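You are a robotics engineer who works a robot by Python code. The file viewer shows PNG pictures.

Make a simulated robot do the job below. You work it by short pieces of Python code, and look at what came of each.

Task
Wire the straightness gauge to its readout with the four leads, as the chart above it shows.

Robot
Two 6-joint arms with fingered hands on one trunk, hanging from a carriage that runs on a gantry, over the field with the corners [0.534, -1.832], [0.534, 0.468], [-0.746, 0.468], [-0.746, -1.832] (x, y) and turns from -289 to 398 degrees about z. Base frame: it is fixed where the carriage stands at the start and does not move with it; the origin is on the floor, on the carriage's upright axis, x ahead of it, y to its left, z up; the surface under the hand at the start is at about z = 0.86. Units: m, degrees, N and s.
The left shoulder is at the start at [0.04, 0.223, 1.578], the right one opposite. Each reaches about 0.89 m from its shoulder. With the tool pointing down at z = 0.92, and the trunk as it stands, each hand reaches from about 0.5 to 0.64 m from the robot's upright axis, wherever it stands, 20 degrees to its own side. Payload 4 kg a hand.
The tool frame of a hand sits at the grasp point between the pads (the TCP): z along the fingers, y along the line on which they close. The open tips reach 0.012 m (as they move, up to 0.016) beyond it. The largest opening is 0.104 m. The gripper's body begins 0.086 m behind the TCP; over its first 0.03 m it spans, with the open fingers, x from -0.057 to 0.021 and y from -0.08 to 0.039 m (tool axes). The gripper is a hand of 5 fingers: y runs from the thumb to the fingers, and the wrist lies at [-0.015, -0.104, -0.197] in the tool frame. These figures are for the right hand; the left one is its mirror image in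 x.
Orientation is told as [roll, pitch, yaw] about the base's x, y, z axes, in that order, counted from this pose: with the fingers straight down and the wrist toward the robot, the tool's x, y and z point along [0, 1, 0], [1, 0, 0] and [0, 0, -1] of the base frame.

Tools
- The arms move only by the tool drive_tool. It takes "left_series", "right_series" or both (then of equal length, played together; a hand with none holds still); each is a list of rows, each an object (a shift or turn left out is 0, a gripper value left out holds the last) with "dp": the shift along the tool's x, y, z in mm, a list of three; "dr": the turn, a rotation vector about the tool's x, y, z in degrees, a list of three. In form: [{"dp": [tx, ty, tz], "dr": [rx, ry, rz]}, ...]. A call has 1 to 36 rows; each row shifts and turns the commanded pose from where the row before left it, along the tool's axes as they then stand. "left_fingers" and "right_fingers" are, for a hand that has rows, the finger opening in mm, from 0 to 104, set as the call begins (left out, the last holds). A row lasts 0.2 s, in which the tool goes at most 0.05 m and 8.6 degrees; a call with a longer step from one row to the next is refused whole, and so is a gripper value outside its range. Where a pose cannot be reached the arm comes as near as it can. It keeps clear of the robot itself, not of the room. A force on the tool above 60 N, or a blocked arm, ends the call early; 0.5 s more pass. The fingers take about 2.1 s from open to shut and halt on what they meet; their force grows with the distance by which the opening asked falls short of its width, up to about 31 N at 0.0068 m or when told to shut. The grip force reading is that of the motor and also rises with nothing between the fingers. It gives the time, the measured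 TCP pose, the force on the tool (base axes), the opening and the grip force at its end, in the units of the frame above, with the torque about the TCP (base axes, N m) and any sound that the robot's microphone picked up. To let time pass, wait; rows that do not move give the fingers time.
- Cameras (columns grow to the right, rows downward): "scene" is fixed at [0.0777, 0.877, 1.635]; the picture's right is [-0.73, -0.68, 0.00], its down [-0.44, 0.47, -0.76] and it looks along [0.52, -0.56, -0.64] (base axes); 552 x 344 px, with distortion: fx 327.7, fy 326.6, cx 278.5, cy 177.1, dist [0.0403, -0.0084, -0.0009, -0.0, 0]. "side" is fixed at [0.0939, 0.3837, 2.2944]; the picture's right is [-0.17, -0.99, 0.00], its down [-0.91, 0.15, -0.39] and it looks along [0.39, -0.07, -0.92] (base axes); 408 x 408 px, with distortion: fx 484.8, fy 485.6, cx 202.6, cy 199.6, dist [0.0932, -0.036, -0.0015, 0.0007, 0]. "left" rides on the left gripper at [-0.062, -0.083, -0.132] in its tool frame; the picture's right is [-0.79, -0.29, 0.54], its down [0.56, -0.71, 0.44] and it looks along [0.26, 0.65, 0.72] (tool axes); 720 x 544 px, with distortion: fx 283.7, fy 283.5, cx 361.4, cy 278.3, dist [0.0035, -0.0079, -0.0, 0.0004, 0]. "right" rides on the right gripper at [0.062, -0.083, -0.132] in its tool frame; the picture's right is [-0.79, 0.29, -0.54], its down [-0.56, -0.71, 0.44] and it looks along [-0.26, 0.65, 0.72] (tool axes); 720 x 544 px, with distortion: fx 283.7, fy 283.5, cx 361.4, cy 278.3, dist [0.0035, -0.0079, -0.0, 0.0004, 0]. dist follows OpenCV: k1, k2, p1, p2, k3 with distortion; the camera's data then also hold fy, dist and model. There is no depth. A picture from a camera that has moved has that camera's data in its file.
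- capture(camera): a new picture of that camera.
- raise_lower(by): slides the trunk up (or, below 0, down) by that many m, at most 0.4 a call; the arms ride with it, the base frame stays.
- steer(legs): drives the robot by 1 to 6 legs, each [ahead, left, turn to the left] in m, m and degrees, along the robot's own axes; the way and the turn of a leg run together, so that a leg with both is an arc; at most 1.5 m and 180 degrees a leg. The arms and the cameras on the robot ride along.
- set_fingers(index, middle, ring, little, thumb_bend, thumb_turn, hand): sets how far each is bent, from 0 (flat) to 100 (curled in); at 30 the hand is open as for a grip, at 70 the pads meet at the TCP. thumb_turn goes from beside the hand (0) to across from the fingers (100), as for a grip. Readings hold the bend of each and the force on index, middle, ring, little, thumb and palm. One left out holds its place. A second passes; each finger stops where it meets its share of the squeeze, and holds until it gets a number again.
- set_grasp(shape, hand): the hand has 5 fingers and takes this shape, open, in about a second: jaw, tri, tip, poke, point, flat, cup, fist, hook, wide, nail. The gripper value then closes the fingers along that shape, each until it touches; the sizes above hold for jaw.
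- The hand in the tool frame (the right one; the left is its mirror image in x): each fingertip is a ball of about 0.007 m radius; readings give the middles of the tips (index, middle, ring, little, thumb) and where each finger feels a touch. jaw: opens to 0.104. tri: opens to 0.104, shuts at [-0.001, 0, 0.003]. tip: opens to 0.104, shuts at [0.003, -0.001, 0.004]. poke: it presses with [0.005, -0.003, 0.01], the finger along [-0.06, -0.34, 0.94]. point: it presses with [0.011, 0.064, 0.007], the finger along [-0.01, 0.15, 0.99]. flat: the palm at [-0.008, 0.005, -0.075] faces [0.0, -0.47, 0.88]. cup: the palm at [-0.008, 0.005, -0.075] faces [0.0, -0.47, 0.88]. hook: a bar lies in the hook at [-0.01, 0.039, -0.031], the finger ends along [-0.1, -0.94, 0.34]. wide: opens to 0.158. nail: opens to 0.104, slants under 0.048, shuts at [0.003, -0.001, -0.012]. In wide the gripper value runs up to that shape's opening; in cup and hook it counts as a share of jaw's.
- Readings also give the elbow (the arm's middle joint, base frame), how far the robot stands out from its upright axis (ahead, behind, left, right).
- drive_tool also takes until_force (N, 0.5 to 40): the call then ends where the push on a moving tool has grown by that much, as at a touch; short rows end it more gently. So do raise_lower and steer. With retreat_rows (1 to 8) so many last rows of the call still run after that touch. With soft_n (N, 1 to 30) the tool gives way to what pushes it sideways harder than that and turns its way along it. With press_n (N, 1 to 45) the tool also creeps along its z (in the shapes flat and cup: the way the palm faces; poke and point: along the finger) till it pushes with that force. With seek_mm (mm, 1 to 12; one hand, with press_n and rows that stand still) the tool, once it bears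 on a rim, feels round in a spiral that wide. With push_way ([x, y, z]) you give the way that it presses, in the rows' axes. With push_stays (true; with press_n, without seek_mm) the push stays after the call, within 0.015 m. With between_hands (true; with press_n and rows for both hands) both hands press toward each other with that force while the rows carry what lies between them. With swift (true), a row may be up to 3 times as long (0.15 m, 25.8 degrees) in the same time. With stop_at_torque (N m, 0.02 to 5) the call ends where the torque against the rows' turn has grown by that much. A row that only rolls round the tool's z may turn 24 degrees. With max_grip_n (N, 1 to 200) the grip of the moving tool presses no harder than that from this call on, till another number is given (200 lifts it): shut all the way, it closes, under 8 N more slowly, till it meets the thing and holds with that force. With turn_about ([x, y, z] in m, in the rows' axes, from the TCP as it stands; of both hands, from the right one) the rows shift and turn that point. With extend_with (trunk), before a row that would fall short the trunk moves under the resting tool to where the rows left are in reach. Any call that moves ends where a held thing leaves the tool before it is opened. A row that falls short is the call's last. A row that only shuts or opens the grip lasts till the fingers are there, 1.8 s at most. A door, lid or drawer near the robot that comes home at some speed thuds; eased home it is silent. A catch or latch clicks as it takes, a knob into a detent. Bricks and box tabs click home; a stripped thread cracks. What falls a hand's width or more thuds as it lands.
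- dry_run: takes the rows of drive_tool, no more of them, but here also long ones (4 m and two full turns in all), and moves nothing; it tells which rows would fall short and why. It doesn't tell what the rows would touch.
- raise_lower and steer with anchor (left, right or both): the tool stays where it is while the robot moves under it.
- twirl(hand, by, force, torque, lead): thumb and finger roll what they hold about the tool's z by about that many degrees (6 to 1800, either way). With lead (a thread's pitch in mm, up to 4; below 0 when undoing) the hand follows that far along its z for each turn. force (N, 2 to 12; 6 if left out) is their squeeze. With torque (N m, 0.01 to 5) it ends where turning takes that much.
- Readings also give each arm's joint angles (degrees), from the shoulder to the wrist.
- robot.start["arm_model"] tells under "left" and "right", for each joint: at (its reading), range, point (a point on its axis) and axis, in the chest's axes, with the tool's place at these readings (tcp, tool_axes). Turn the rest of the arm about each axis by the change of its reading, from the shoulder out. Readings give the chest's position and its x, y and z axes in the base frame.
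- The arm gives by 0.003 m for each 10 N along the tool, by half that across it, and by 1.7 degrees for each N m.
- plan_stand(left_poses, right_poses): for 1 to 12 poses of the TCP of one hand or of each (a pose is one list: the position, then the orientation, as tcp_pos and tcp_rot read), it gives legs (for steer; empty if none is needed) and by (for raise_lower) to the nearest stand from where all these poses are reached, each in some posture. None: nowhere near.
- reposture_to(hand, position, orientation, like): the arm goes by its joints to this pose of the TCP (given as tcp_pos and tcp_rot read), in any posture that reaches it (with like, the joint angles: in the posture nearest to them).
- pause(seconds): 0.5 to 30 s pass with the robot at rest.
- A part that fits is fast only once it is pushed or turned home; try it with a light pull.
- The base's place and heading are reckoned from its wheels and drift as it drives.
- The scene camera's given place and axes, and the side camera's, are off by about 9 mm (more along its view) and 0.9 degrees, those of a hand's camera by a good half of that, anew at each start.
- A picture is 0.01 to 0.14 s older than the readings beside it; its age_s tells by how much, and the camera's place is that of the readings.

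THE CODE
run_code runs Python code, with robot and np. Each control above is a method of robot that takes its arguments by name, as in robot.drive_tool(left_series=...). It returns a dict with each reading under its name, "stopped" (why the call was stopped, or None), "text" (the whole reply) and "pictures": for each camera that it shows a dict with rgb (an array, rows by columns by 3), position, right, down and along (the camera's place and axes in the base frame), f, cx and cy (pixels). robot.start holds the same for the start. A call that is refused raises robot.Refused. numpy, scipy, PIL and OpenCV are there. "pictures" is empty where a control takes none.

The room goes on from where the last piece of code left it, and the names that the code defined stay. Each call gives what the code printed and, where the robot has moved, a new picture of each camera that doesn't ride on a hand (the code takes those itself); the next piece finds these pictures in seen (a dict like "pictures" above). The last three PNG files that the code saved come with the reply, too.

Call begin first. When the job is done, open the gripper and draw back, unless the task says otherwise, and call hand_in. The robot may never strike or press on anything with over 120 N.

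Request:
begin()

```text
The code runs in /workdir/runs/start0.
clock: 0.0
left_tcp_pos: [0.2717, 0.3597, 1.1368]
left_tcp_rot: [-0.1, 0.1, -0.1]
left_ft_force: [-0.9, 0.4, 0.5]
left_wrist_torque: [-0.01, -0.01, -0.02]
left_opening: 0.1038
left_grasp_force: 0.0
left_shape: jaw
left_bend: [30.0, 30.0, 30.0, 30.0, 30.0, 98.0]
left_finger forces: [0.0, 0.0, 0.1, 0.0, 0.0, 0.1]
left_fingertips: [[-0.0112, 0.0578, 0.0031], [0.0102, 0.0586, 0.0047], [0.0306, 0.0585, 0.0001], [0.0552, 0.0553, -0.0183], [-0.0001, -0.0595, 0.0018]]
left_joint angles: [-51.8, 48.3, 0.0, 135.5, 1.3, -46.3, 47.4]
left_elbow: [-0.1216, 0.4808, 1.4123]
right_tcp_pos: [0.6057, -0.006, 0.981]
right_tcp_rot: [0.0, -0.1, 0.0]
right_ft_force: [-0.9, 0.5, 0.1]
right_wrist_torque: [-0.02, -0.03, -0.02]
right_opening: 0.1036
right_grasp_force: 0.0
right_shape: jaw
right_bend: [30.0, 30.0, 30.0, 30.0, 30.0, 98.0]
right_finger forces: [0.0, 0.0, 0.0, 0.0, 0.0, 0.0]
right_fingertips: [[0.0111, 0.0572, 0.0027], [-0.0099, 0.0587, 0.0045], [-0.0309, 0.0588, 0.0], [-0.0548, 0.0556, -0.0185], [0.0001, -0.0591, 0.0024]]
right_joint angles: [30.4, -13.9, 0.0, 42.0, 156.9, 37.5, -162.9]
right_elbow: [0.2356, -0.1391, 1.3028]
trunk travel left (down, up): [-0.751, 0.049]
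robot x, y, heading: [0.0011, -0.0012, 0.1]
stands out: [0.683, 0.199, 0.561, 0.29]
chest position: [0.0003, 0.0012, 1.5779]
chest axes: [[1.0, 0.0, 0.0], [0.0, 1.0, 0.0], [0.0, 0.0, 1.0]]
at 0 s; pictures: scene, side
```

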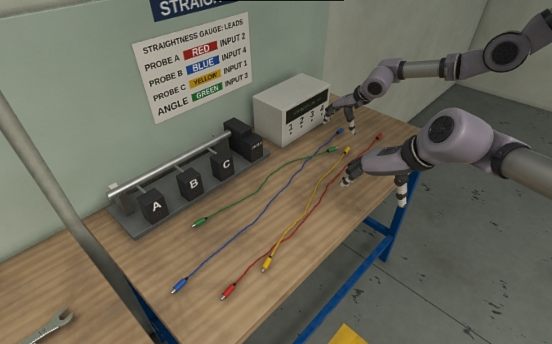

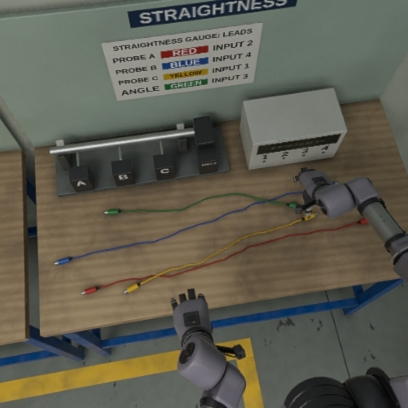

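```python
from PIL import Image
import cv2, os, json
print(os.getcwd())
print({k:(v if k not in('pictures',) else list(v.keys())) for k,v in robot.start.items() if k!='text'})
def save(p,name,s=1):
    im=Image.fromarray(p['rgb'] if isinstance(p,dict) else p)
    if s!=1: im=im.resize((int(im.width*s),int(im.height*s)),Image.LANCZOS)
    im.save(name)
for c in ['scene','side','right','left']:
    r=robot.capture(camera=c)
    p=r['pictures'][c]
    print(c,{k:v for k,v in p.items() if k!='rgb'})
    save(p,c+'.png',{'scene':3,'side':3}.get(c,2))
```

```text
/workdir/runs/start0
{'stopped': None, 'clock': 0.0, 'left_tcp_pos': [0.2717, 0.3597, 1.1368], 'left_tcp_rot': [-0.1, 0.1, -0.1], 'left_ft_force': [-0.9, 0.4, 0.5], 'left_wrist_torque': [-0.01, -0.01, -0.02], 'left_opening': 0.1038, 'left_grasp_force': 0.0, 'left_shape': 'jaw', 'left_bend': [30.0, 30.0, 30.0, 30.0, 30.0, 98.0], 'left_finger forces': [0.0, 0.0, 0.1, 0.0, 0.0, 0.1], 'left_fingertips': [[-0.0112, 0.0578, 0.0031], [0.0102, 0.0586, 0.0047], [0.0306, 0.0585, 0.0001], [0.0552, 0.0553, -0.0183], [-0.0001, -0.0595, 0.0018]], 'left_joint angles': [-51.8, 48.3, 0.0, 135.5, 1.3, -46.3, 47.4], 'left_elbow': [-0.1216, 0.4808, 1.4123], 'right_tcp_pos': [0.6057, -0.006, 0.981], 'right_tcp_rot': [0.0, -0.1, 0.0], 'right_ft_force': [-0.9, 0.5, 0.1], 'right_wrist_torque': [-0.02, -0.03, -0.02], 'right_opening': 0.1036, 'right_grasp_force': 0.0, 'right_shape': 'jaw', 'right_bend': [30.0, 30.0, 30.0, 30.0, 30.0, 98.0], 'right_finger forces': [0.0, 0.0, 0.0, 0.0, 0.0, 0.0], 'right_fingertips': [[0.0111, 0.0572, 0.0027], [-0.0099, 0.0587, 0.0045], [-0.0309, 0.0588, 0.0], [-0.0548, 0.0556, -0.0185], [0.0001, -0.0591, 0.0024]], 'right_joint angles': [30.4, -13.9, 0.0, 42.0, 156.9, 37.5, -162.9], 'right_elbow': [0.2356, -0.1391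, 1.3028], 'trunk travel left (down, up)': [-0.751, 0.049], 'robot x, y, heading': [0.0011, -0.0012, 0.1], 'stands out': [0.683, 0.199, 0.561, 0.29], 'chest position': [0.0003, 0.0012, 1.5779], 'chest axes': [[1.0, 0.0, 0.0], [0.0, 1.0, 0.0], [0.0, 0.0, 1.0]], 'pictures': ['scene', 'right', 'left', 'side'], 'arm_model': {'left': {'at': [-51.78, 48.31, 0.0, 135.51, 1.26, -46.31, 47.43], 'range': [[-66.0, 170.0], [-23.0, 147.0], [0.0, 0.0], [2.0, 144.0], [-164.0, 164.0], [-115.0, 115.0], [-172.0, 172.0]], 'point': [[0.04, 0.1523, 0.0], [0.04, 0.223, 0.0], [-0.0139, 0.3001, -0.0425], [-0.1211, 0.48, -0.1654], [-0.0391, 0.4432, -0.2165], [0.167, 0.3736, -0.2427], [0.2001, 0.3736, -0.2867]], 'axis': [[0.0, -1.0, 0.0], [0.6186, 0.0, -0.7857], [0.0, 0.0, 0.0], [-0.5867, -0.6651, -0.462], [-0.8063, 0.5327, 0.2571], [-0.5882, -0.6765, -0.4431], [-0.6018, 0.0002, 0.7986]], 'slides': [False, False, False, False, False, False, False], 'tcp': [0.2715, 0.3586, -0.44], 'tool_axes': [[0.0001, 1.0, -0.0002], [1.0, -0.0001, 0.0], [0.0, -0.0002, -1.0]]}, 'right': {'at': [30.43, -13.93, 0.0, 42.0, 156.87, 37.52, -162.9], 'range': [[-66.0, 170.0], [-23.0, 147.0], [0.0, 0.0], [2.0, 144.0], [-164.0, 164.0], [-115.0, 115.0], [-172.0, 172.0]], 'point': [[0.04, -0.1524, 0.0], [0.04, -0.223, 0.0], [0.0908, -0.1981, -0.0864], [0.2353, -0.1402, -0.2726], [0.319, -0.1176, -0.329], [0.5022, -0.0202, -0.3995], [0.5353, -0.0202, -0.4434]], 'axis': [[0.0, -1.0, 0.0], [-0.8622, 0.0, -0.5065], [0.0, 0.0, 0.0], [0.1219, -0.9706, -0.2075], [0.9423, 0.1789, -0.2829], [-0.2346, 0.9558, -0.177], [0.602, -0.0001, -0.7985]], 'slides': [False, False, False, False, False, False, False], 'tcp': [0.6067, -0.0053, -0.5967], 'tool_axes': [[0.0001, 1.0, -0.0001], [1.0, -0.0001, 0.0002], [0.0002, -0.0001, -1.0]]}}}
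scene {'position': array([0.0777, 0.877 , 1.635 ]), 'right': array([-0.7294, -0.684 ,  0.    ]), 'down': array([-0.4411,  0.4703, -0.7643]), 'along': array([ 0.5228, -0.5575, -0.6448]), 'f': 327.7, 'cx': 278.5, 'cy': 177.1, 'fy': 326.6, 'dist': array([ 0.0403, -0.0084, -0.0009, -0.    ,  0.    ]), 'model': 'radial', 'age_s': 0.047}
side {'position': array([0.0939, 0.3837, 2.2944]), 'right': array([-0.1661, -0.9861,  0.    ]), 'down': array([-0.9066,  0.1527, -0.3934]), 'along': array([ 0.3879, -0.0653, -0.9194]), 'f': 484.8, 'cx': 202.6, 'cy': 199.6, 'fy': 485.6, 'dist': array([ 0.0932, -0.036 , -0.0015,  0.0007,  0.    ]), 'model': 'radial', 'age_s': 0.051}
right {'position': array([0.5236, 0.0563, 1.113 ]), 'right': array([ 0.2893, -0.7887,  0.5425]), 'down': array([-0.7064, -0.5584, -0.435 ]), 'along': array([ 0.646 , -0.2573, -0.7187]), 'f': 283.7, 'cx': 361.4, 'cy': 278.3, 'fy': 283.5, 'dist': array([ 0.0035, -0.0079, -0.    ,  0.0004,  0.    ]), 'model': 'radial', 'age_s': 0.045}
left {'position': array([0.1887, 0.298 , 1.2697]), 'right': array([-0.2878, -0.7892, -0.5424]), 'down': array([-0.706 ,  0.5576, -0.4367]), 'along': array([ 0.6471,  0.2572, -0.7177]), 'f': 283.7, 'cx': 361.4, 'cy': 278.3, 'fy': 283.5, 'dist': array([ 0.0035, -0.0079, -0.    ,  0.0004,  0.    ]), 'model': 'radial', 'age_s': 0.044}
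at 0 s; pictures: side.png, right.png, left.png
```

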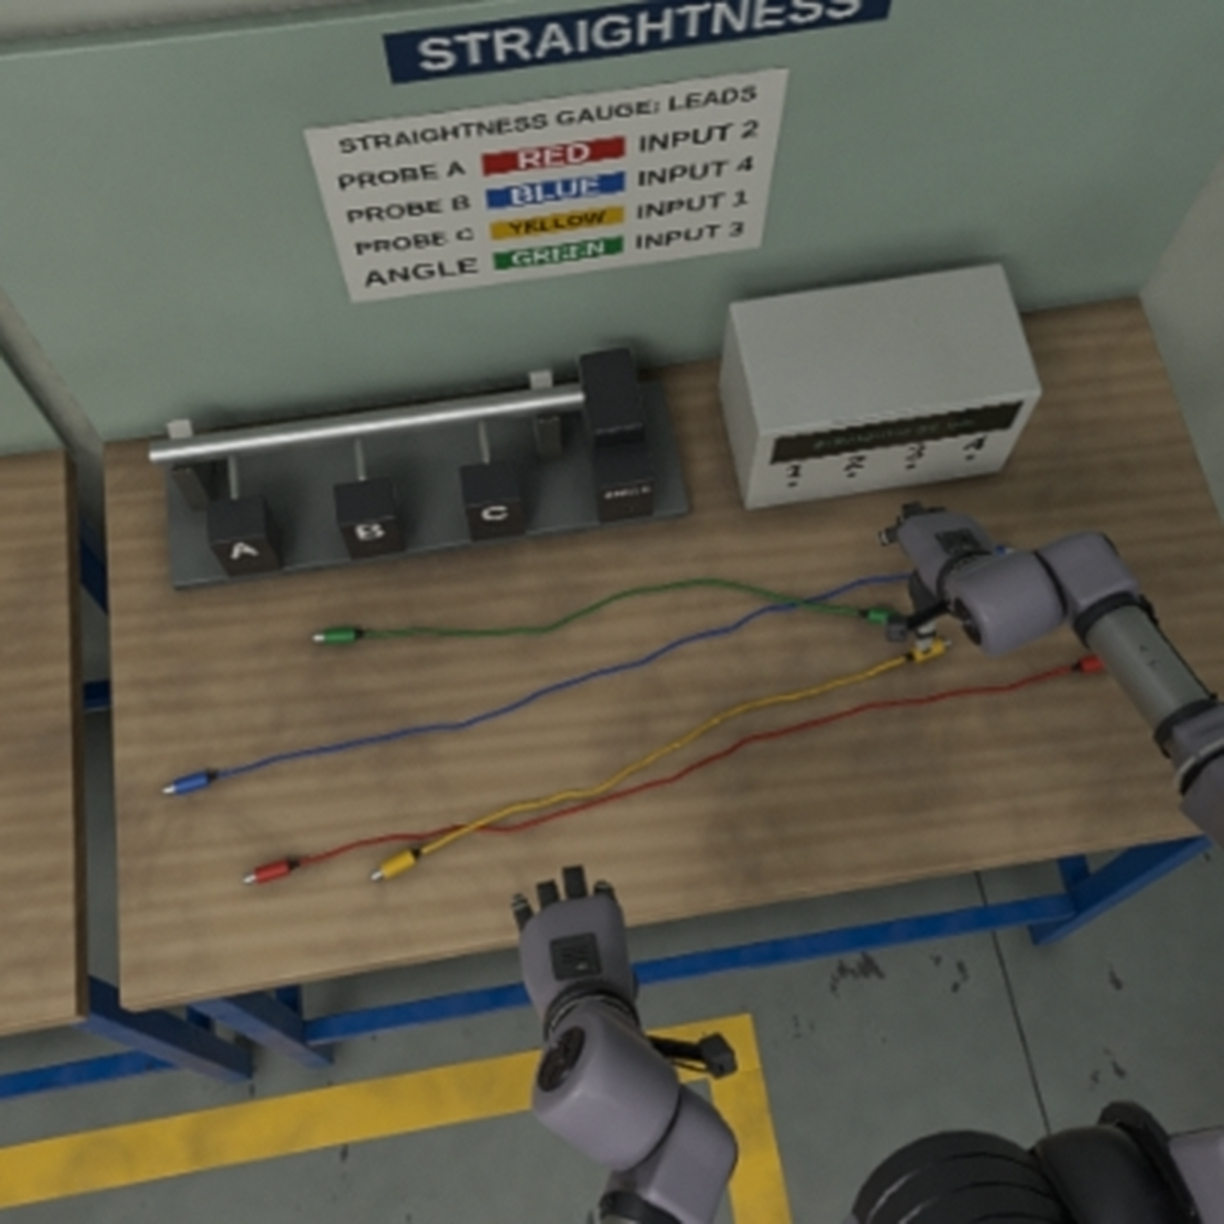

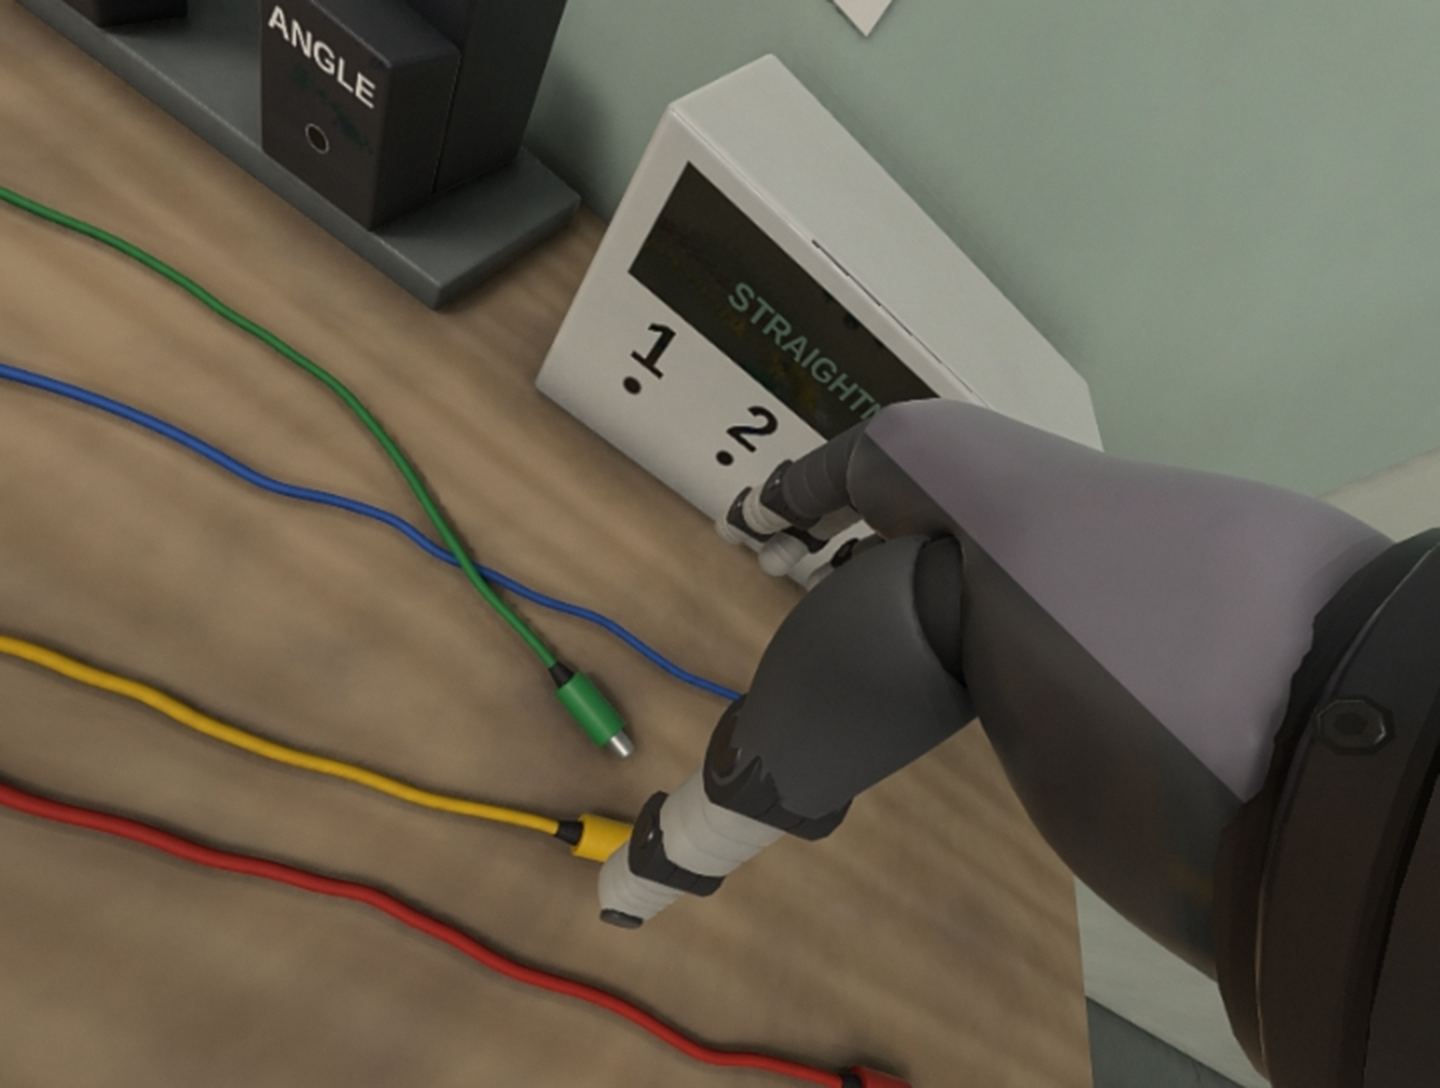

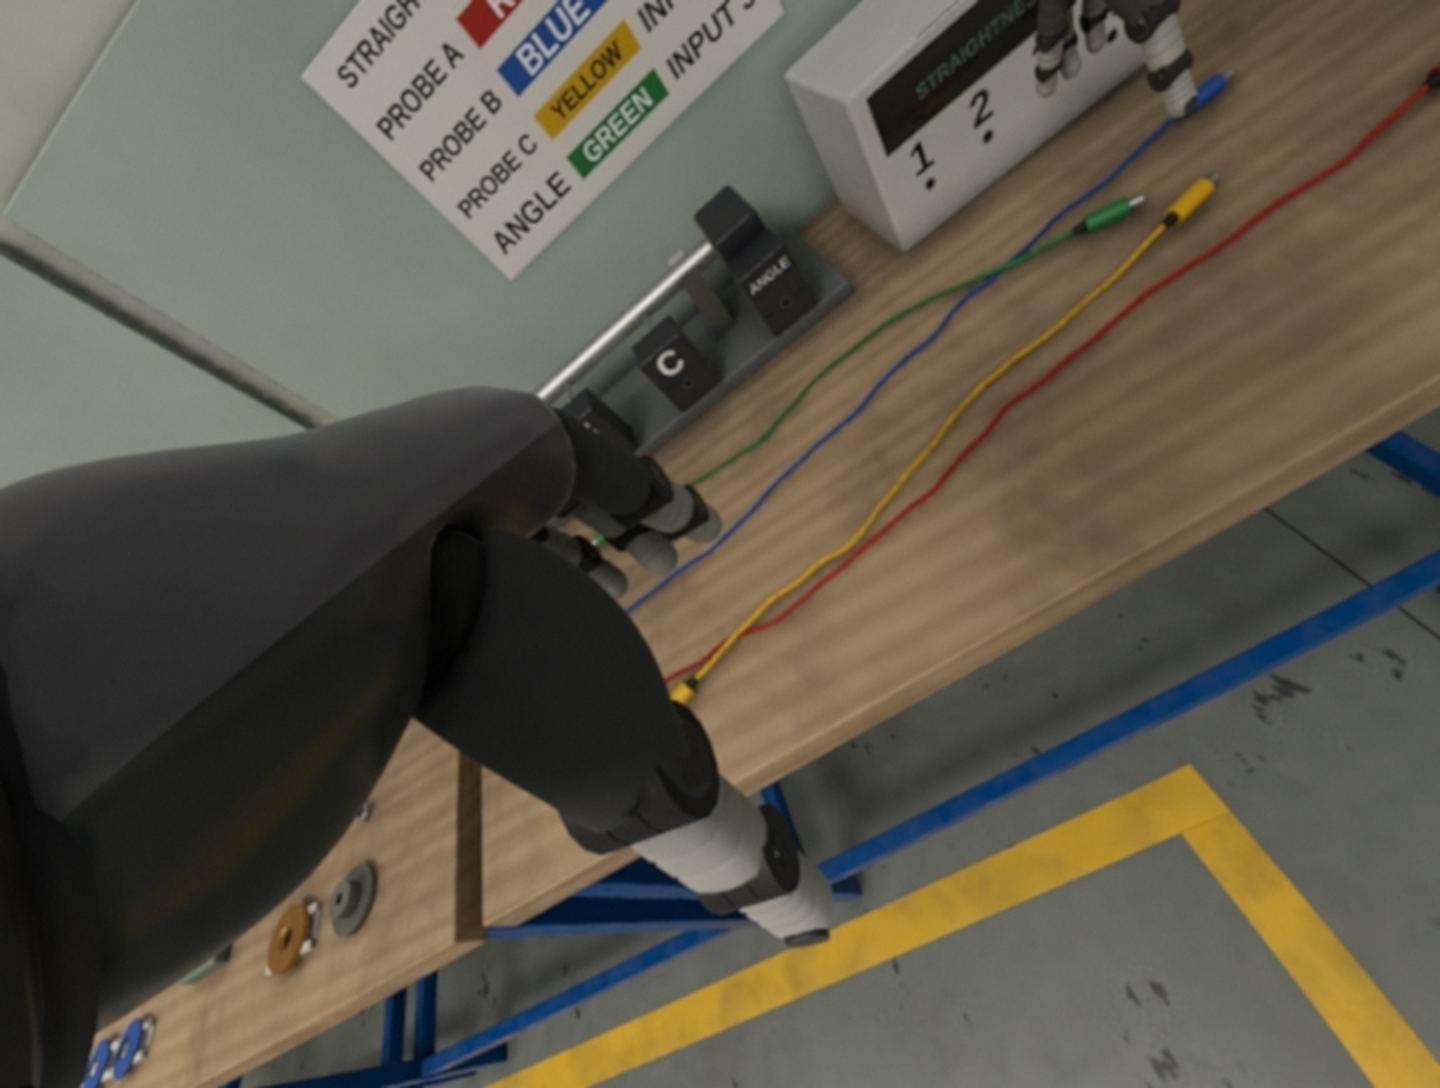

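```python
from scipy.spatial.transform import Rotation as Rot
np.set_printoptions(precision=4,suppress=True,linewidth=160)
def Kmat(p): return np.array([[p['f'],0,p['cx']],[0,p.get('fy',p['f']),p['cy']],[0,0,1.]])
def Rcam(p):
    R=np.array([p['right'],p['down'],p['along']]).T
    u,s,vt=np.linalg.svd(R); return u@vt
def ray(p,u,v):
    n=cv2.undistortPoints(np.array([[[u,v]]],float),Kmat(p),np.array(p['dist'],float))[0,0]
    d=Rcam(p)@np.array([n[0],n[1],1]); return np.array(p['position']),d/np.linalg.norm(d)
def onz(p,u,v,z):
    o,d=ray(p,u,v); return o+d*(z-o[2])/d[2]
def onplane(p,u,v,p0,n):
    o,d=ray(p,u,v); return o+d*((np.array(p0)-o)@n)/(d@n)
def proj(p,X):
    X=np.atleast_2d(np.array(X,float))
    c=(X-np.array(p['position']))@Rcam(p)
    return cv2.projectPoints(c,np.zeros(3),np.zeros(3),Kmat(p),np.array(p['dist'],float))[0][:,0,:]
def tri(obs):
    A=np.zeros((3,3));b=np.zeros(3);rs=[]
    for p,u,v in obs:
        o,d=ray(p,u,v);M=np.eye(3)-np.outer(d,d);A+=M;b+=M@o;rs.append((o,M))
    X=np.linalg.solve(A,b)
    return X,[float(np.linalg.norm(M@(X-o))) for o,M in rs]
P0={c:robot.capture(camera=c)['pictures'][c] for c in ['scene','side','right','left']}
save(P0['scene'],'scene.png',3)
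s=P0['side']
for n,(u,v) in dict(gL=(335,636),gR=(880,616),bL=(188,784),rL=(270,872),yL=(398,865),yR=(930,650),rR=(1090,665),tFL=(122,1003),tBL=(107,442),tBR=(1140,297),tFR=(1210,835),baseFL=(175,588),baseFR=(690,515),roFL=(745,507),roFR=(1000,473)).items():
    print(n,onz(s,u/3,v/3,0.865))
print('in1',tri([(s,792/3,484/3),(P0['right'],632/2,385/2),(P0['left'],930/2,184/2)]))
print('in2',tri([(s,852/3,474/3),(P0['right'],725/2,458/2),(P0['left'],987/2,136/2)]))
print('ang',tri([(P0['right'],317/2,138/2),(P0['left'],785/2,302/2)]))
print('gtip',tri([(P0['right'],624/2,748/2),(P0['left'],1142/2,200/2)]))
print('gback',tri([(P0['right'],572/2,686/2),(P0['left'],1088/2,224/2)]))
```

```text
gL [0.7027 0.5729 0.865 ]
gR [0.6295 0.001  0.865 ]
bL [0.5674 0.7324 0.865 ]
rL [0.4644 0.6582 0.865 ]
yL [0.4498 0.534  0.865 ]
yR [ 0.5833 -0.0411  0.865 ]
rR [ 0.54  -0.199  0.865]
tFL [0.3645 0.803  0.865 ]
tBL [0.9748 0.798  0.865 ]
tBR [ 0.9672 -0.3852  0.865 ]
tFR [ 0.3492 -0.2601  0.865 ]
baseFL [0.7856 0.7345 0.865 ]
baseFR [0.7803 0.1768 0.865 ]
roFL [0.7798 0.1156 0.865 ]
roFR [ 0.7734 -0.1686  0.865 ]
in1 (array([0.7796, 0.0668, 0.9013]), [0.0012796154308632461, 0.0014358240796994348, 0.0020688254195178964])
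in2 (array([0.7809, 0.0005, 0.9006]), [0.0013482397883578011, 0.0019087530671656984, 0.0020581816254094712])
ang (array([0.7778, 0.2481, 0.9039]), [0.0011401400867951568, 0.0011401400867950876])
gtip (array([ 0.615 , -0.027 ,  0.8623]), [0.0033707367817809196, 0.0033707367817809772])
gback (array([0.6278, 0.0099, 0.8647]), [0.0015963791924307256, 0.001596379192430706])
at 0 s; pictures: scene.png
```

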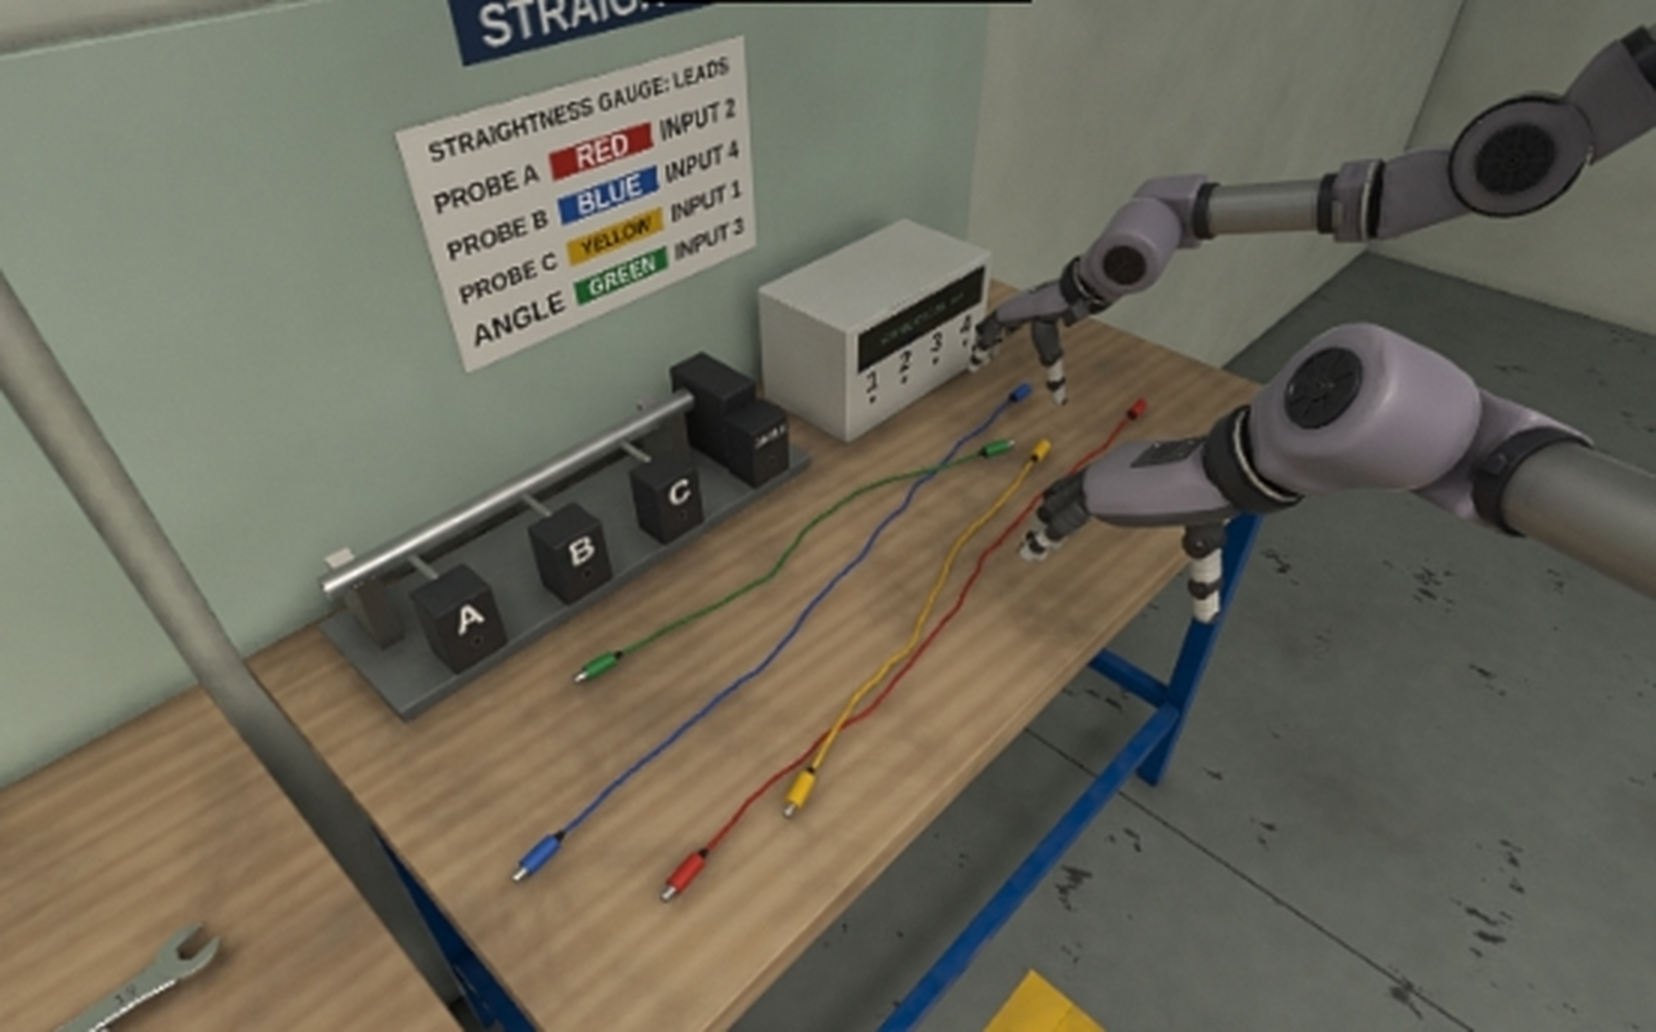

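```python
import time
from scipy.optimize import least_squares
AM=robot.start['arm_model']
R0=np.array([[0,1,0],[1,0,0],[0,0,-1.]]).T
def rpy2R(r): return Rot.from_euler('xyz',r,degrees=True).as_matrix()@R0
def R2rpy(R): return Rot.from_matrix(R@R0.T).as_euler('xyz',degrees=True)
def rodr(a,t):
    K=np.array([[0,-a[2],a[1]],[a[2],0,-a[0]],[-a[1],a[0],0]])
    return np.eye(3)+np.sin(t)*K+(1-np.cos(t))*K@K
JI=[0,1,3,4,5,6]
AX={h:[np.array(a)/max(np.linalg.norm(a),1e-9) for a in AM[h]['axis']] for h in AM}
def fk(h,q,pts=False):
    m=AM[h];R=np.eye(3);t=np.zeros(3);P=[];A=[]
    for i in JI:
        p=np.array(m['point'][i]);P.append(R@p+t);A.append(R@AX[h][i])
        Ri=rodr(AX[h][i],np.radians(q[i]-m['at'][i]))
        t=t+R@(p-Ri@p);R=R@Ri
    pos=R@np.array(m['tcp'])+t;Rt=R@np.array(m['tool_axes']).T
    return (pos,Rt,np.array(P),np.array(A)) if pts else (pos,Rt)
def ik(h,pos,R,q0,it=60):
    q=np.array(q0,float);rg=np.array(AM[h]['range'])
    for k in range(it):
        p,Rt,P,A=fk(h,q,True)
        e=np.r_[pos-p,0.3*Rot.from_matrix(R@Rt.T).as_rotvec()]
        if np.linalg.norm(e)<2e-4: return q,True
        J=np.r_[np.cross(A,p-P).T,0.3*A.T]
        dq=J.T@np.linalg.solve(J@J.T+1e-4*np.eye(6),e)
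        dq*=min(1,0.4/max(np.abs(dq).max(),1e-9))
        q[JI]+=np.degrees(dq);q=np.clip(q,rg[:,0],rg[:,1])
    return q,False
def ik_all(h,pos,R,n=25,seed=0):
    rs=np.random.RandomState(seed);rg=np.array(AM[h]['range']);out=[]
    for k in range(n):
        q,ok=ik(h,pos,R,rs.uniform(rg[:,0],rg[:,1]))
        if ok and not any(np.abs(q-o).max()<3 for o in out): out.append(q)
    return out
def tochest(stand,pos,R):
    x,y,hd,z=stand;Rz=Rot.from_euler('z',hd,degrees=True).as_matrix()
    return Rz.T@(np.array(pos)-[x,y,z]),Rz.T@R
def margin(h,q):
    rg=np.array(AM[h]['range']);return np.minimum(q-rg[:,0],rg[:,1]-q)[JI].min()
for sh in ['tip','tri','nail']:
    r=robot.set_grasp(shape=sh,hand='right')
    print(sh,r['right_fingertips'],r['right_bend'],r['right_opening'])
    r=robot.drive_tool(right_series=[{}],right_fingers=16)
    print(sh,r['right_fingertips'],r['right_bend'],r['right_opening'])
    save(robot.capture(camera='right')['pictures']['right'],sh+'.png',1.5)
print(r['text'])
```

```text
tip [[0.0113, 0.0576, 0.0029], [-0.0099, -0.0031, -0.0424], [-0.025, -0.0067, -0.0495], [-0.0423, -0.011, -0.0569], [0.0001, -0.0591, 0.0024]] [32.0, 90.0, 92.0, 92.0, 30.0, 98.0] 0.0992
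tip [[0.007, 0.0127, 0.0039], [-0.0099, -0.002, -0.0465], [-0.0269, -0.0068, -0.055], [-0.0423, -0.0105, -0.0619], [0.0003, -0.0153, 0.0023]] [65.0, 93.0, 95.0, 96.0, 64.0, 100.0] 0.0167
tri [[0.0109, 0.0561, 0.0037], [-0.0097, 0.0538, 0.0042], [-0.0269, -0.0068, -0.055], [-0.0423, -0.0105, -0.0619], [0.0, -0.0577, 0.002]] [31.0, 34.0, 95.0, 96.0, 34.0, 98.0] 0.0955
tri [[0.0065, 0.013, 0.0033], [-0.0103, 0.014, 0.0027], [-0.0261, -0.0068, -0.0561], [-0.0423, -0.0105, -0.0619], [0.0003, -0.0144, 0.0022]] [66.0, 65.0, 95.0, 96.0, 63.0, 100.0] 0.0174
nail [[0.0103, 0.0563, 0.0033], [-0.0096, -0.0033, -0.0455], [-0.0256, -0.0072, -0.0547], [-0.0423, -0.0105, -0.0619], [-0.0004, -0.0584, 0.0021]] [32.0, 92.0, 95.0, 96.0, 35.0, 98.0] 0.0934
nail [[0.0077, 0.0136, -0.0123], [-0.0108, -0.0043, -0.0471], [-0.0256, -0.0072, -0.0547], [-0.0425, -0.0099, -0.0612], [0.0005, -0.0159, -0.0133]] [73.0, 93.0, 95.0, 96.0, 50.0, 100.0] 0.0154
clock: 10.3
left_tcp_pos: [0.2717, 0.3597, 1.1368]
left_tcp_rot: [-0.1, 0.1, -0.1]
left_ft_force: [0.0, -1.5, -0.2]
left_mean force: [0.01, 0.03, -0.04]
left_wrist_torque: [0.0, 0.04, 0.02]
left_opening: 0.1038
left_grasp_force: 0.1
left_shape: jaw
left_bend: [30.0, 30.0, 30.0, 30.0, 30.0, 98.0]
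left_finger forces: [0.0, 0.0, 0.0, 0.0, 0.1, 0.0]
left_fingertips: [[-0.0112, 0.0578, 0.0031], [0.0102, 0.0586, 0.0047], [0.0306, 0.0585, 0.0001], [0.0552, 0.0553, -0.0183], [-0.0001, -0.0595, 0.0018]]
left_joint angles: [-51.8, 48.3, 0.0, 135.5, 1.3, -46.3, 47.4]
left_elbow: [-0.1216, 0.4808, 1.4123]
right_tcp_pos: [0.6057, -0.0059, 0.981]
right_tcp_rot: [0.0, -0.1, 0.0]
right_ft_force: [-0.4, -0.3, 0.0]
right_mean force: [0.09, -0.1, 0.03]
right_wrist_torque: [-0.02, -0.01, 0.0]
right_opening: 0.0154
right_grasp_force: 0.0
right_shape: nail
right_bend: [73.0, 93.0, 95.0, 96.0, 50.0, 100.0]
right_finger forces: [0.0, 0.0, 0.1, 0.1, 0.0, 0.0]
right_fingertips: [[0.0077, 0.0136, -0.0123], [-0.0108, -0.0043, -0.0471], [-0.0256, -0.0072, -0.0547], [-0.0425, -0.0099, -0.0612], [0.0005, -0.0159, -0.0133]]
right_joint angles: [30.4, -13.9, 0.0, 42.0, 156.9, 37.5, -162.9]
right_elbow: [0.2356, -0.1391, 1.3028]
right joints allow a turn about the tool's z of: [10.0, 0.0]
trunk travel left (down, up): [-0.751, 0.049]
robot x, y, heading: [0.0011, -0.0012, 0.1]
stands out: [0.664, 0.199, 0.561, 0.29]
chest position: [0.0003, 0.0012, 1.5779]
chest axes: [[1.0, 0.0, 0.0], [0.0, 1.0, 0.0], [0.0, 0.0, 1.0]]
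at 10 s; pictures: scene, side, tip.png, tri.png, nail.png
```

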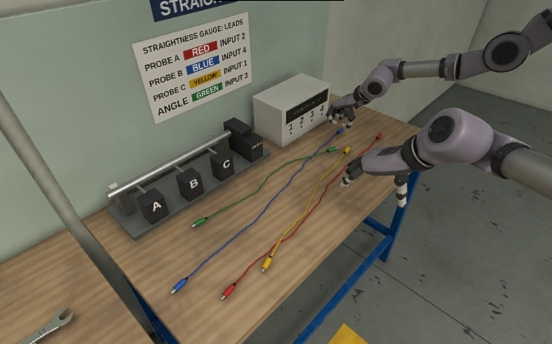

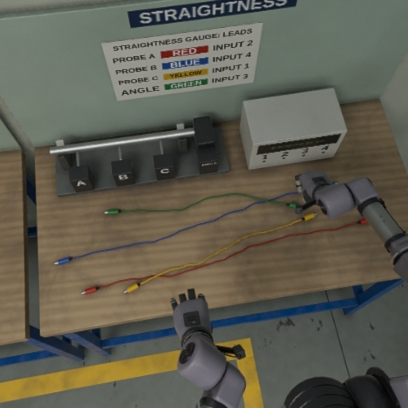

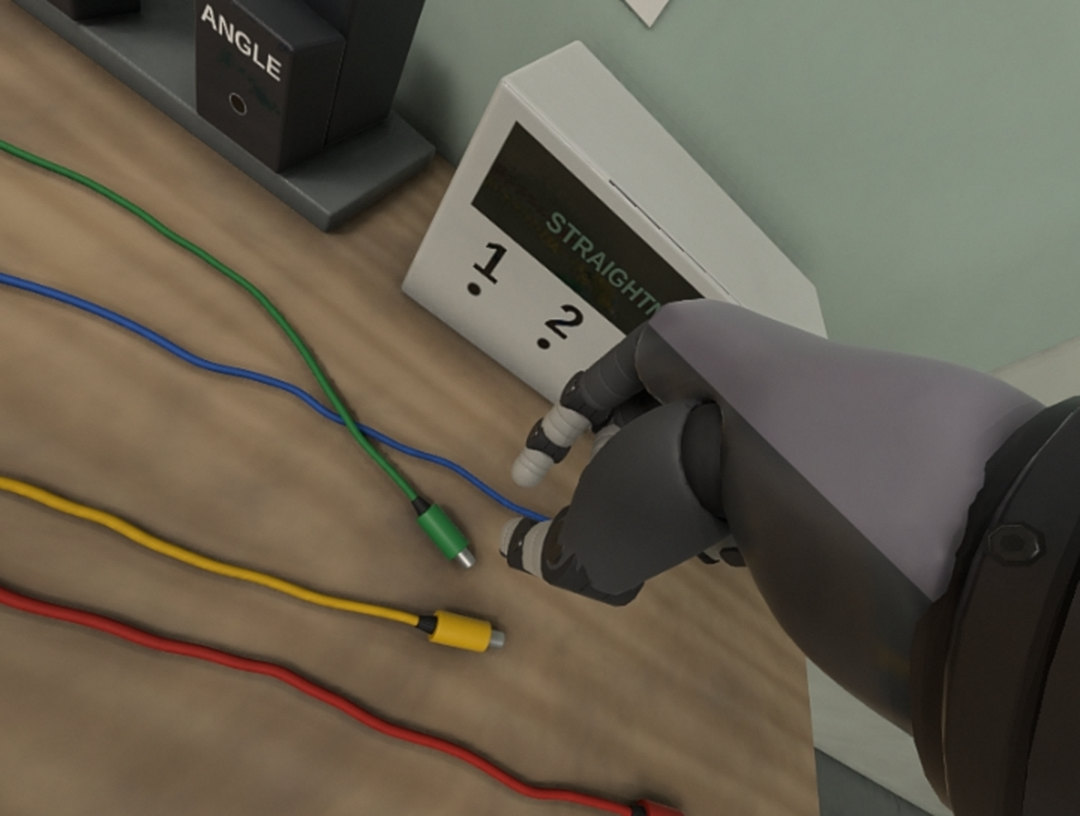

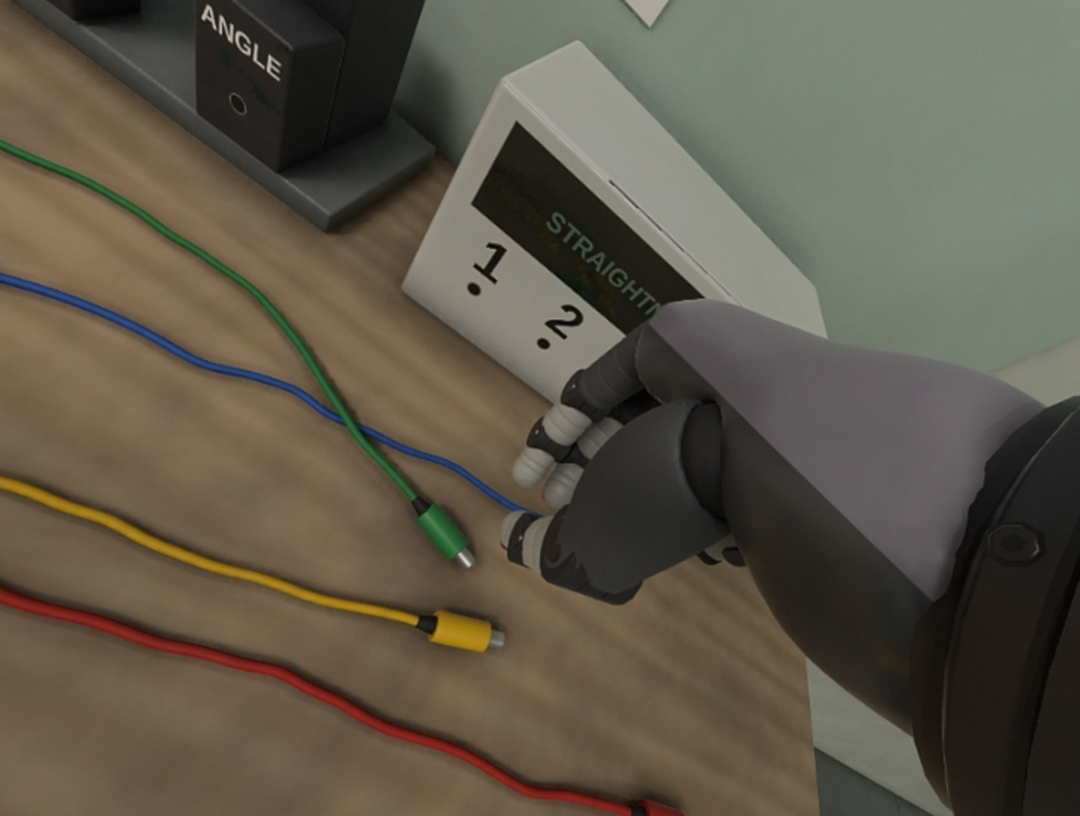

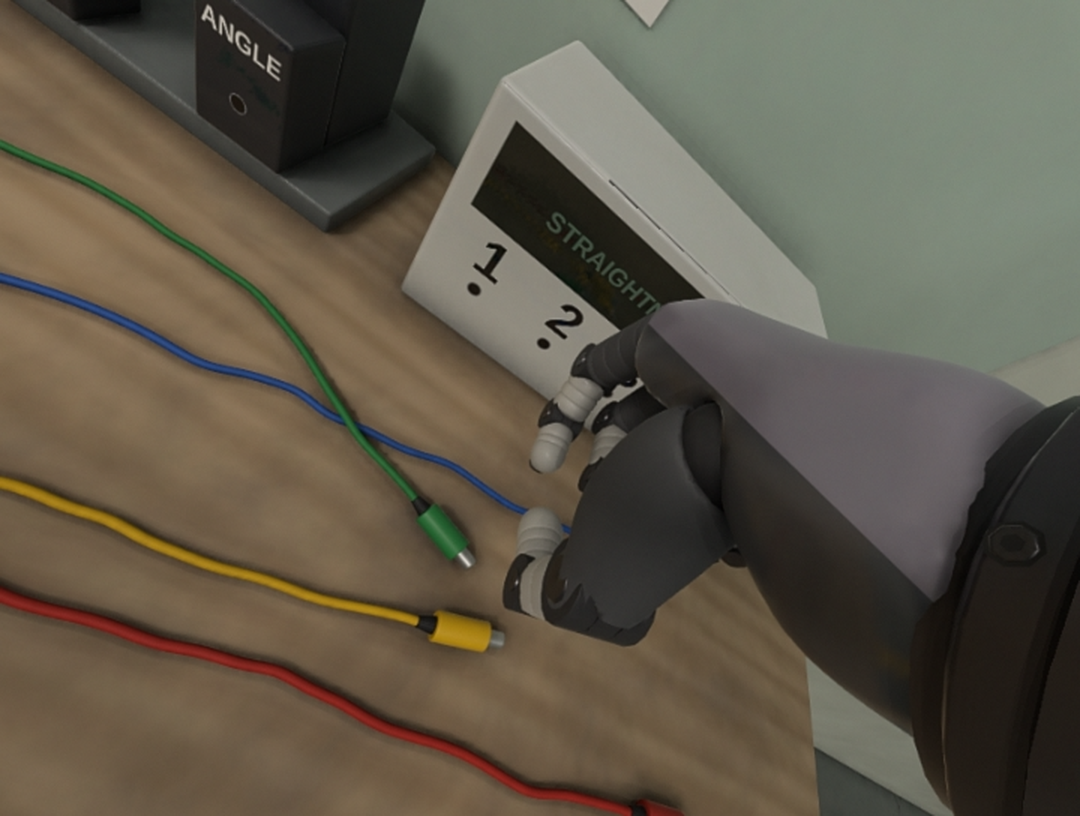

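```python
def crop(p,u,v,w=60,s=8,h=None,grid=True):
    h=h or w
    im=p['rgb'] if isinstance(p,dict) else p
    u0,v0=int(round(u-w)),int(round(v-h))
    M=np.array([[s,0,-u0*s],[0,s,-v0*s]],float)
    o=cv2.warpAffine(im,M,(2*w*s,2*h*s),flags=cv2.INTER_CUBIC).copy()
    if grid:
        st=10 if w<=80 else 20
        for a in range((u0//st+1)*st,u0+2*w,st):
            x=int((a-u0)*s);cv2.line(o,(x,0),(x,8),(255,255,0),1);cv2.putText(o,str(a),(x-12,20),0,0.38,(255,255,0),1,cv2.LINE_AA)
        for a in range((v0//st+1)*st,v0+2*h,st):
            y=int((a-v0)*s);cv2.line(o,(0,y),(8,y),(255,255,0),1);cv2.putText(o,str(a),(10,y+4),0,0.38,(255,255,0),1,cv2.LINE_AA)
    return o
pr=robot.capture(camera='right')['pictures']['right']
save(crop(pr,305,385,60,8),'c.png')
for n,(u,v) in dict(gb0=(424,509),gb1=(459,552),gt=(468,563),gw0=(428,535),gw1=(447,520),yb0=(433,626),yb1=(490,636),yt=(503,639),yw0=(463,615),yw1=(458,647)).items(): print(n,onz(pr,u/1.5,v/1.5,0.868))
print('rotop',tri([(P0['right'],672/2,106/2),(P0['left'],852/2,97/2),(P0['side'],760/3,432/3)]))
print('robot',tri([(P0['right'],537/2,384/2),(P0['left'],903/2,250/2),(P0['side'],745/3,507/3)]))
r=robot.set_grasp(shape='tri',hand='right')
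def toolR(h,yaw,tilt):
    # plug heading yaw (deg, base), hand leaning back by tilt
    a=np.array([np.cos(np.radians(yaw)),np.sin(np.radians(yaw)),0]);up=np.array([0,0,1.]);t=np.radians(tilt)
    z=-up*np.cos(t)+a*np.sin(t);f=a*np.cos(t)+up*np.sin(t)
    x=f if h=='right' else -f
    return np.array([x,np.cross(z,x),z]).T
print(R2rpy(toolR('right',0,12)),R2rpy(toolR('left',0,12)),R2rpy(toolR('right',90,12)))
def P7(pos,R): return list(map(float,pos))+list(map(float,R2rpy(R)))
for y in [0.66,0.52,0.385,0.248]:
    r=robot.plan_stand(right_poses=[P7([0.755,y,0.905],toolR('right',0,12)),P7([0.66,y,0.94],toolR('right',0,12))]);print(y,r['text'][:300])
for y in [0.067,-0.135]:
    r=robot.plan_stand(left_poses=[P7([0.755,y,0.905],toolR('left',0,12)),P7([0.66,y,0.94],toolR('left',0,12))]);print(y,r['text'][:300])
```

```text
gb0 [0.6288 0.0159 0.868 ]
gb1 [ 0.6168 -0.015   0.868 ]
gt [ 0.6137 -0.0229  0.868 ]
gw0 [0.6165 0.0065 0.868 ]
gw1 [0.6302 0.0004 0.868 ]
yb0 [ 0.5752 -0.0189  0.868 ]
yb1 [ 0.5837 -0.0524  0.868 ]
yt [ 0.5855 -0.0608  0.868 ]
yw0 [ 0.5869 -0.0324  0.868 ]
yw1 [ 0.5715 -0.0367  0.868 ]
rotop (array([0.7817, 0.1106, 1.0211]), [0.0019009224167703016, 0.005074820149980102, 0.003630980914524187])
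robot (array([0.783 , 0.1131, 0.8555]), [0.0012217982532561418, 0.0017827898142376932, 0.001469852376732119])
[ 12.   0. -90.] [-12.   0.  90.] [12.  0. -0.]
0.66 legs: [[0.15, 0.375, 0.0], [0.0, 0.0, 90.0]]
by: -0.3
0.52 legs: [[0.225, 0.468, 0.0], [0.0, 0.0, 60.0]]
by: -0.1
0.385 legs: [[0.15, 0.468, 0.0], [0.0, 0.0, 30.0]]
by: -0.2
0.248 legs: [[0.3, 0.45, 0.0], [0.0, 0.0, 15.0]]
by: -0.1
0.067 legs: [[0.225, -0.225, 0.0]]
by: -0.2
-0.135 legs: [[0.3, -0.375, 0.0]]
by: -0.1
at 11 s; pictures: scene, side, c.png
```

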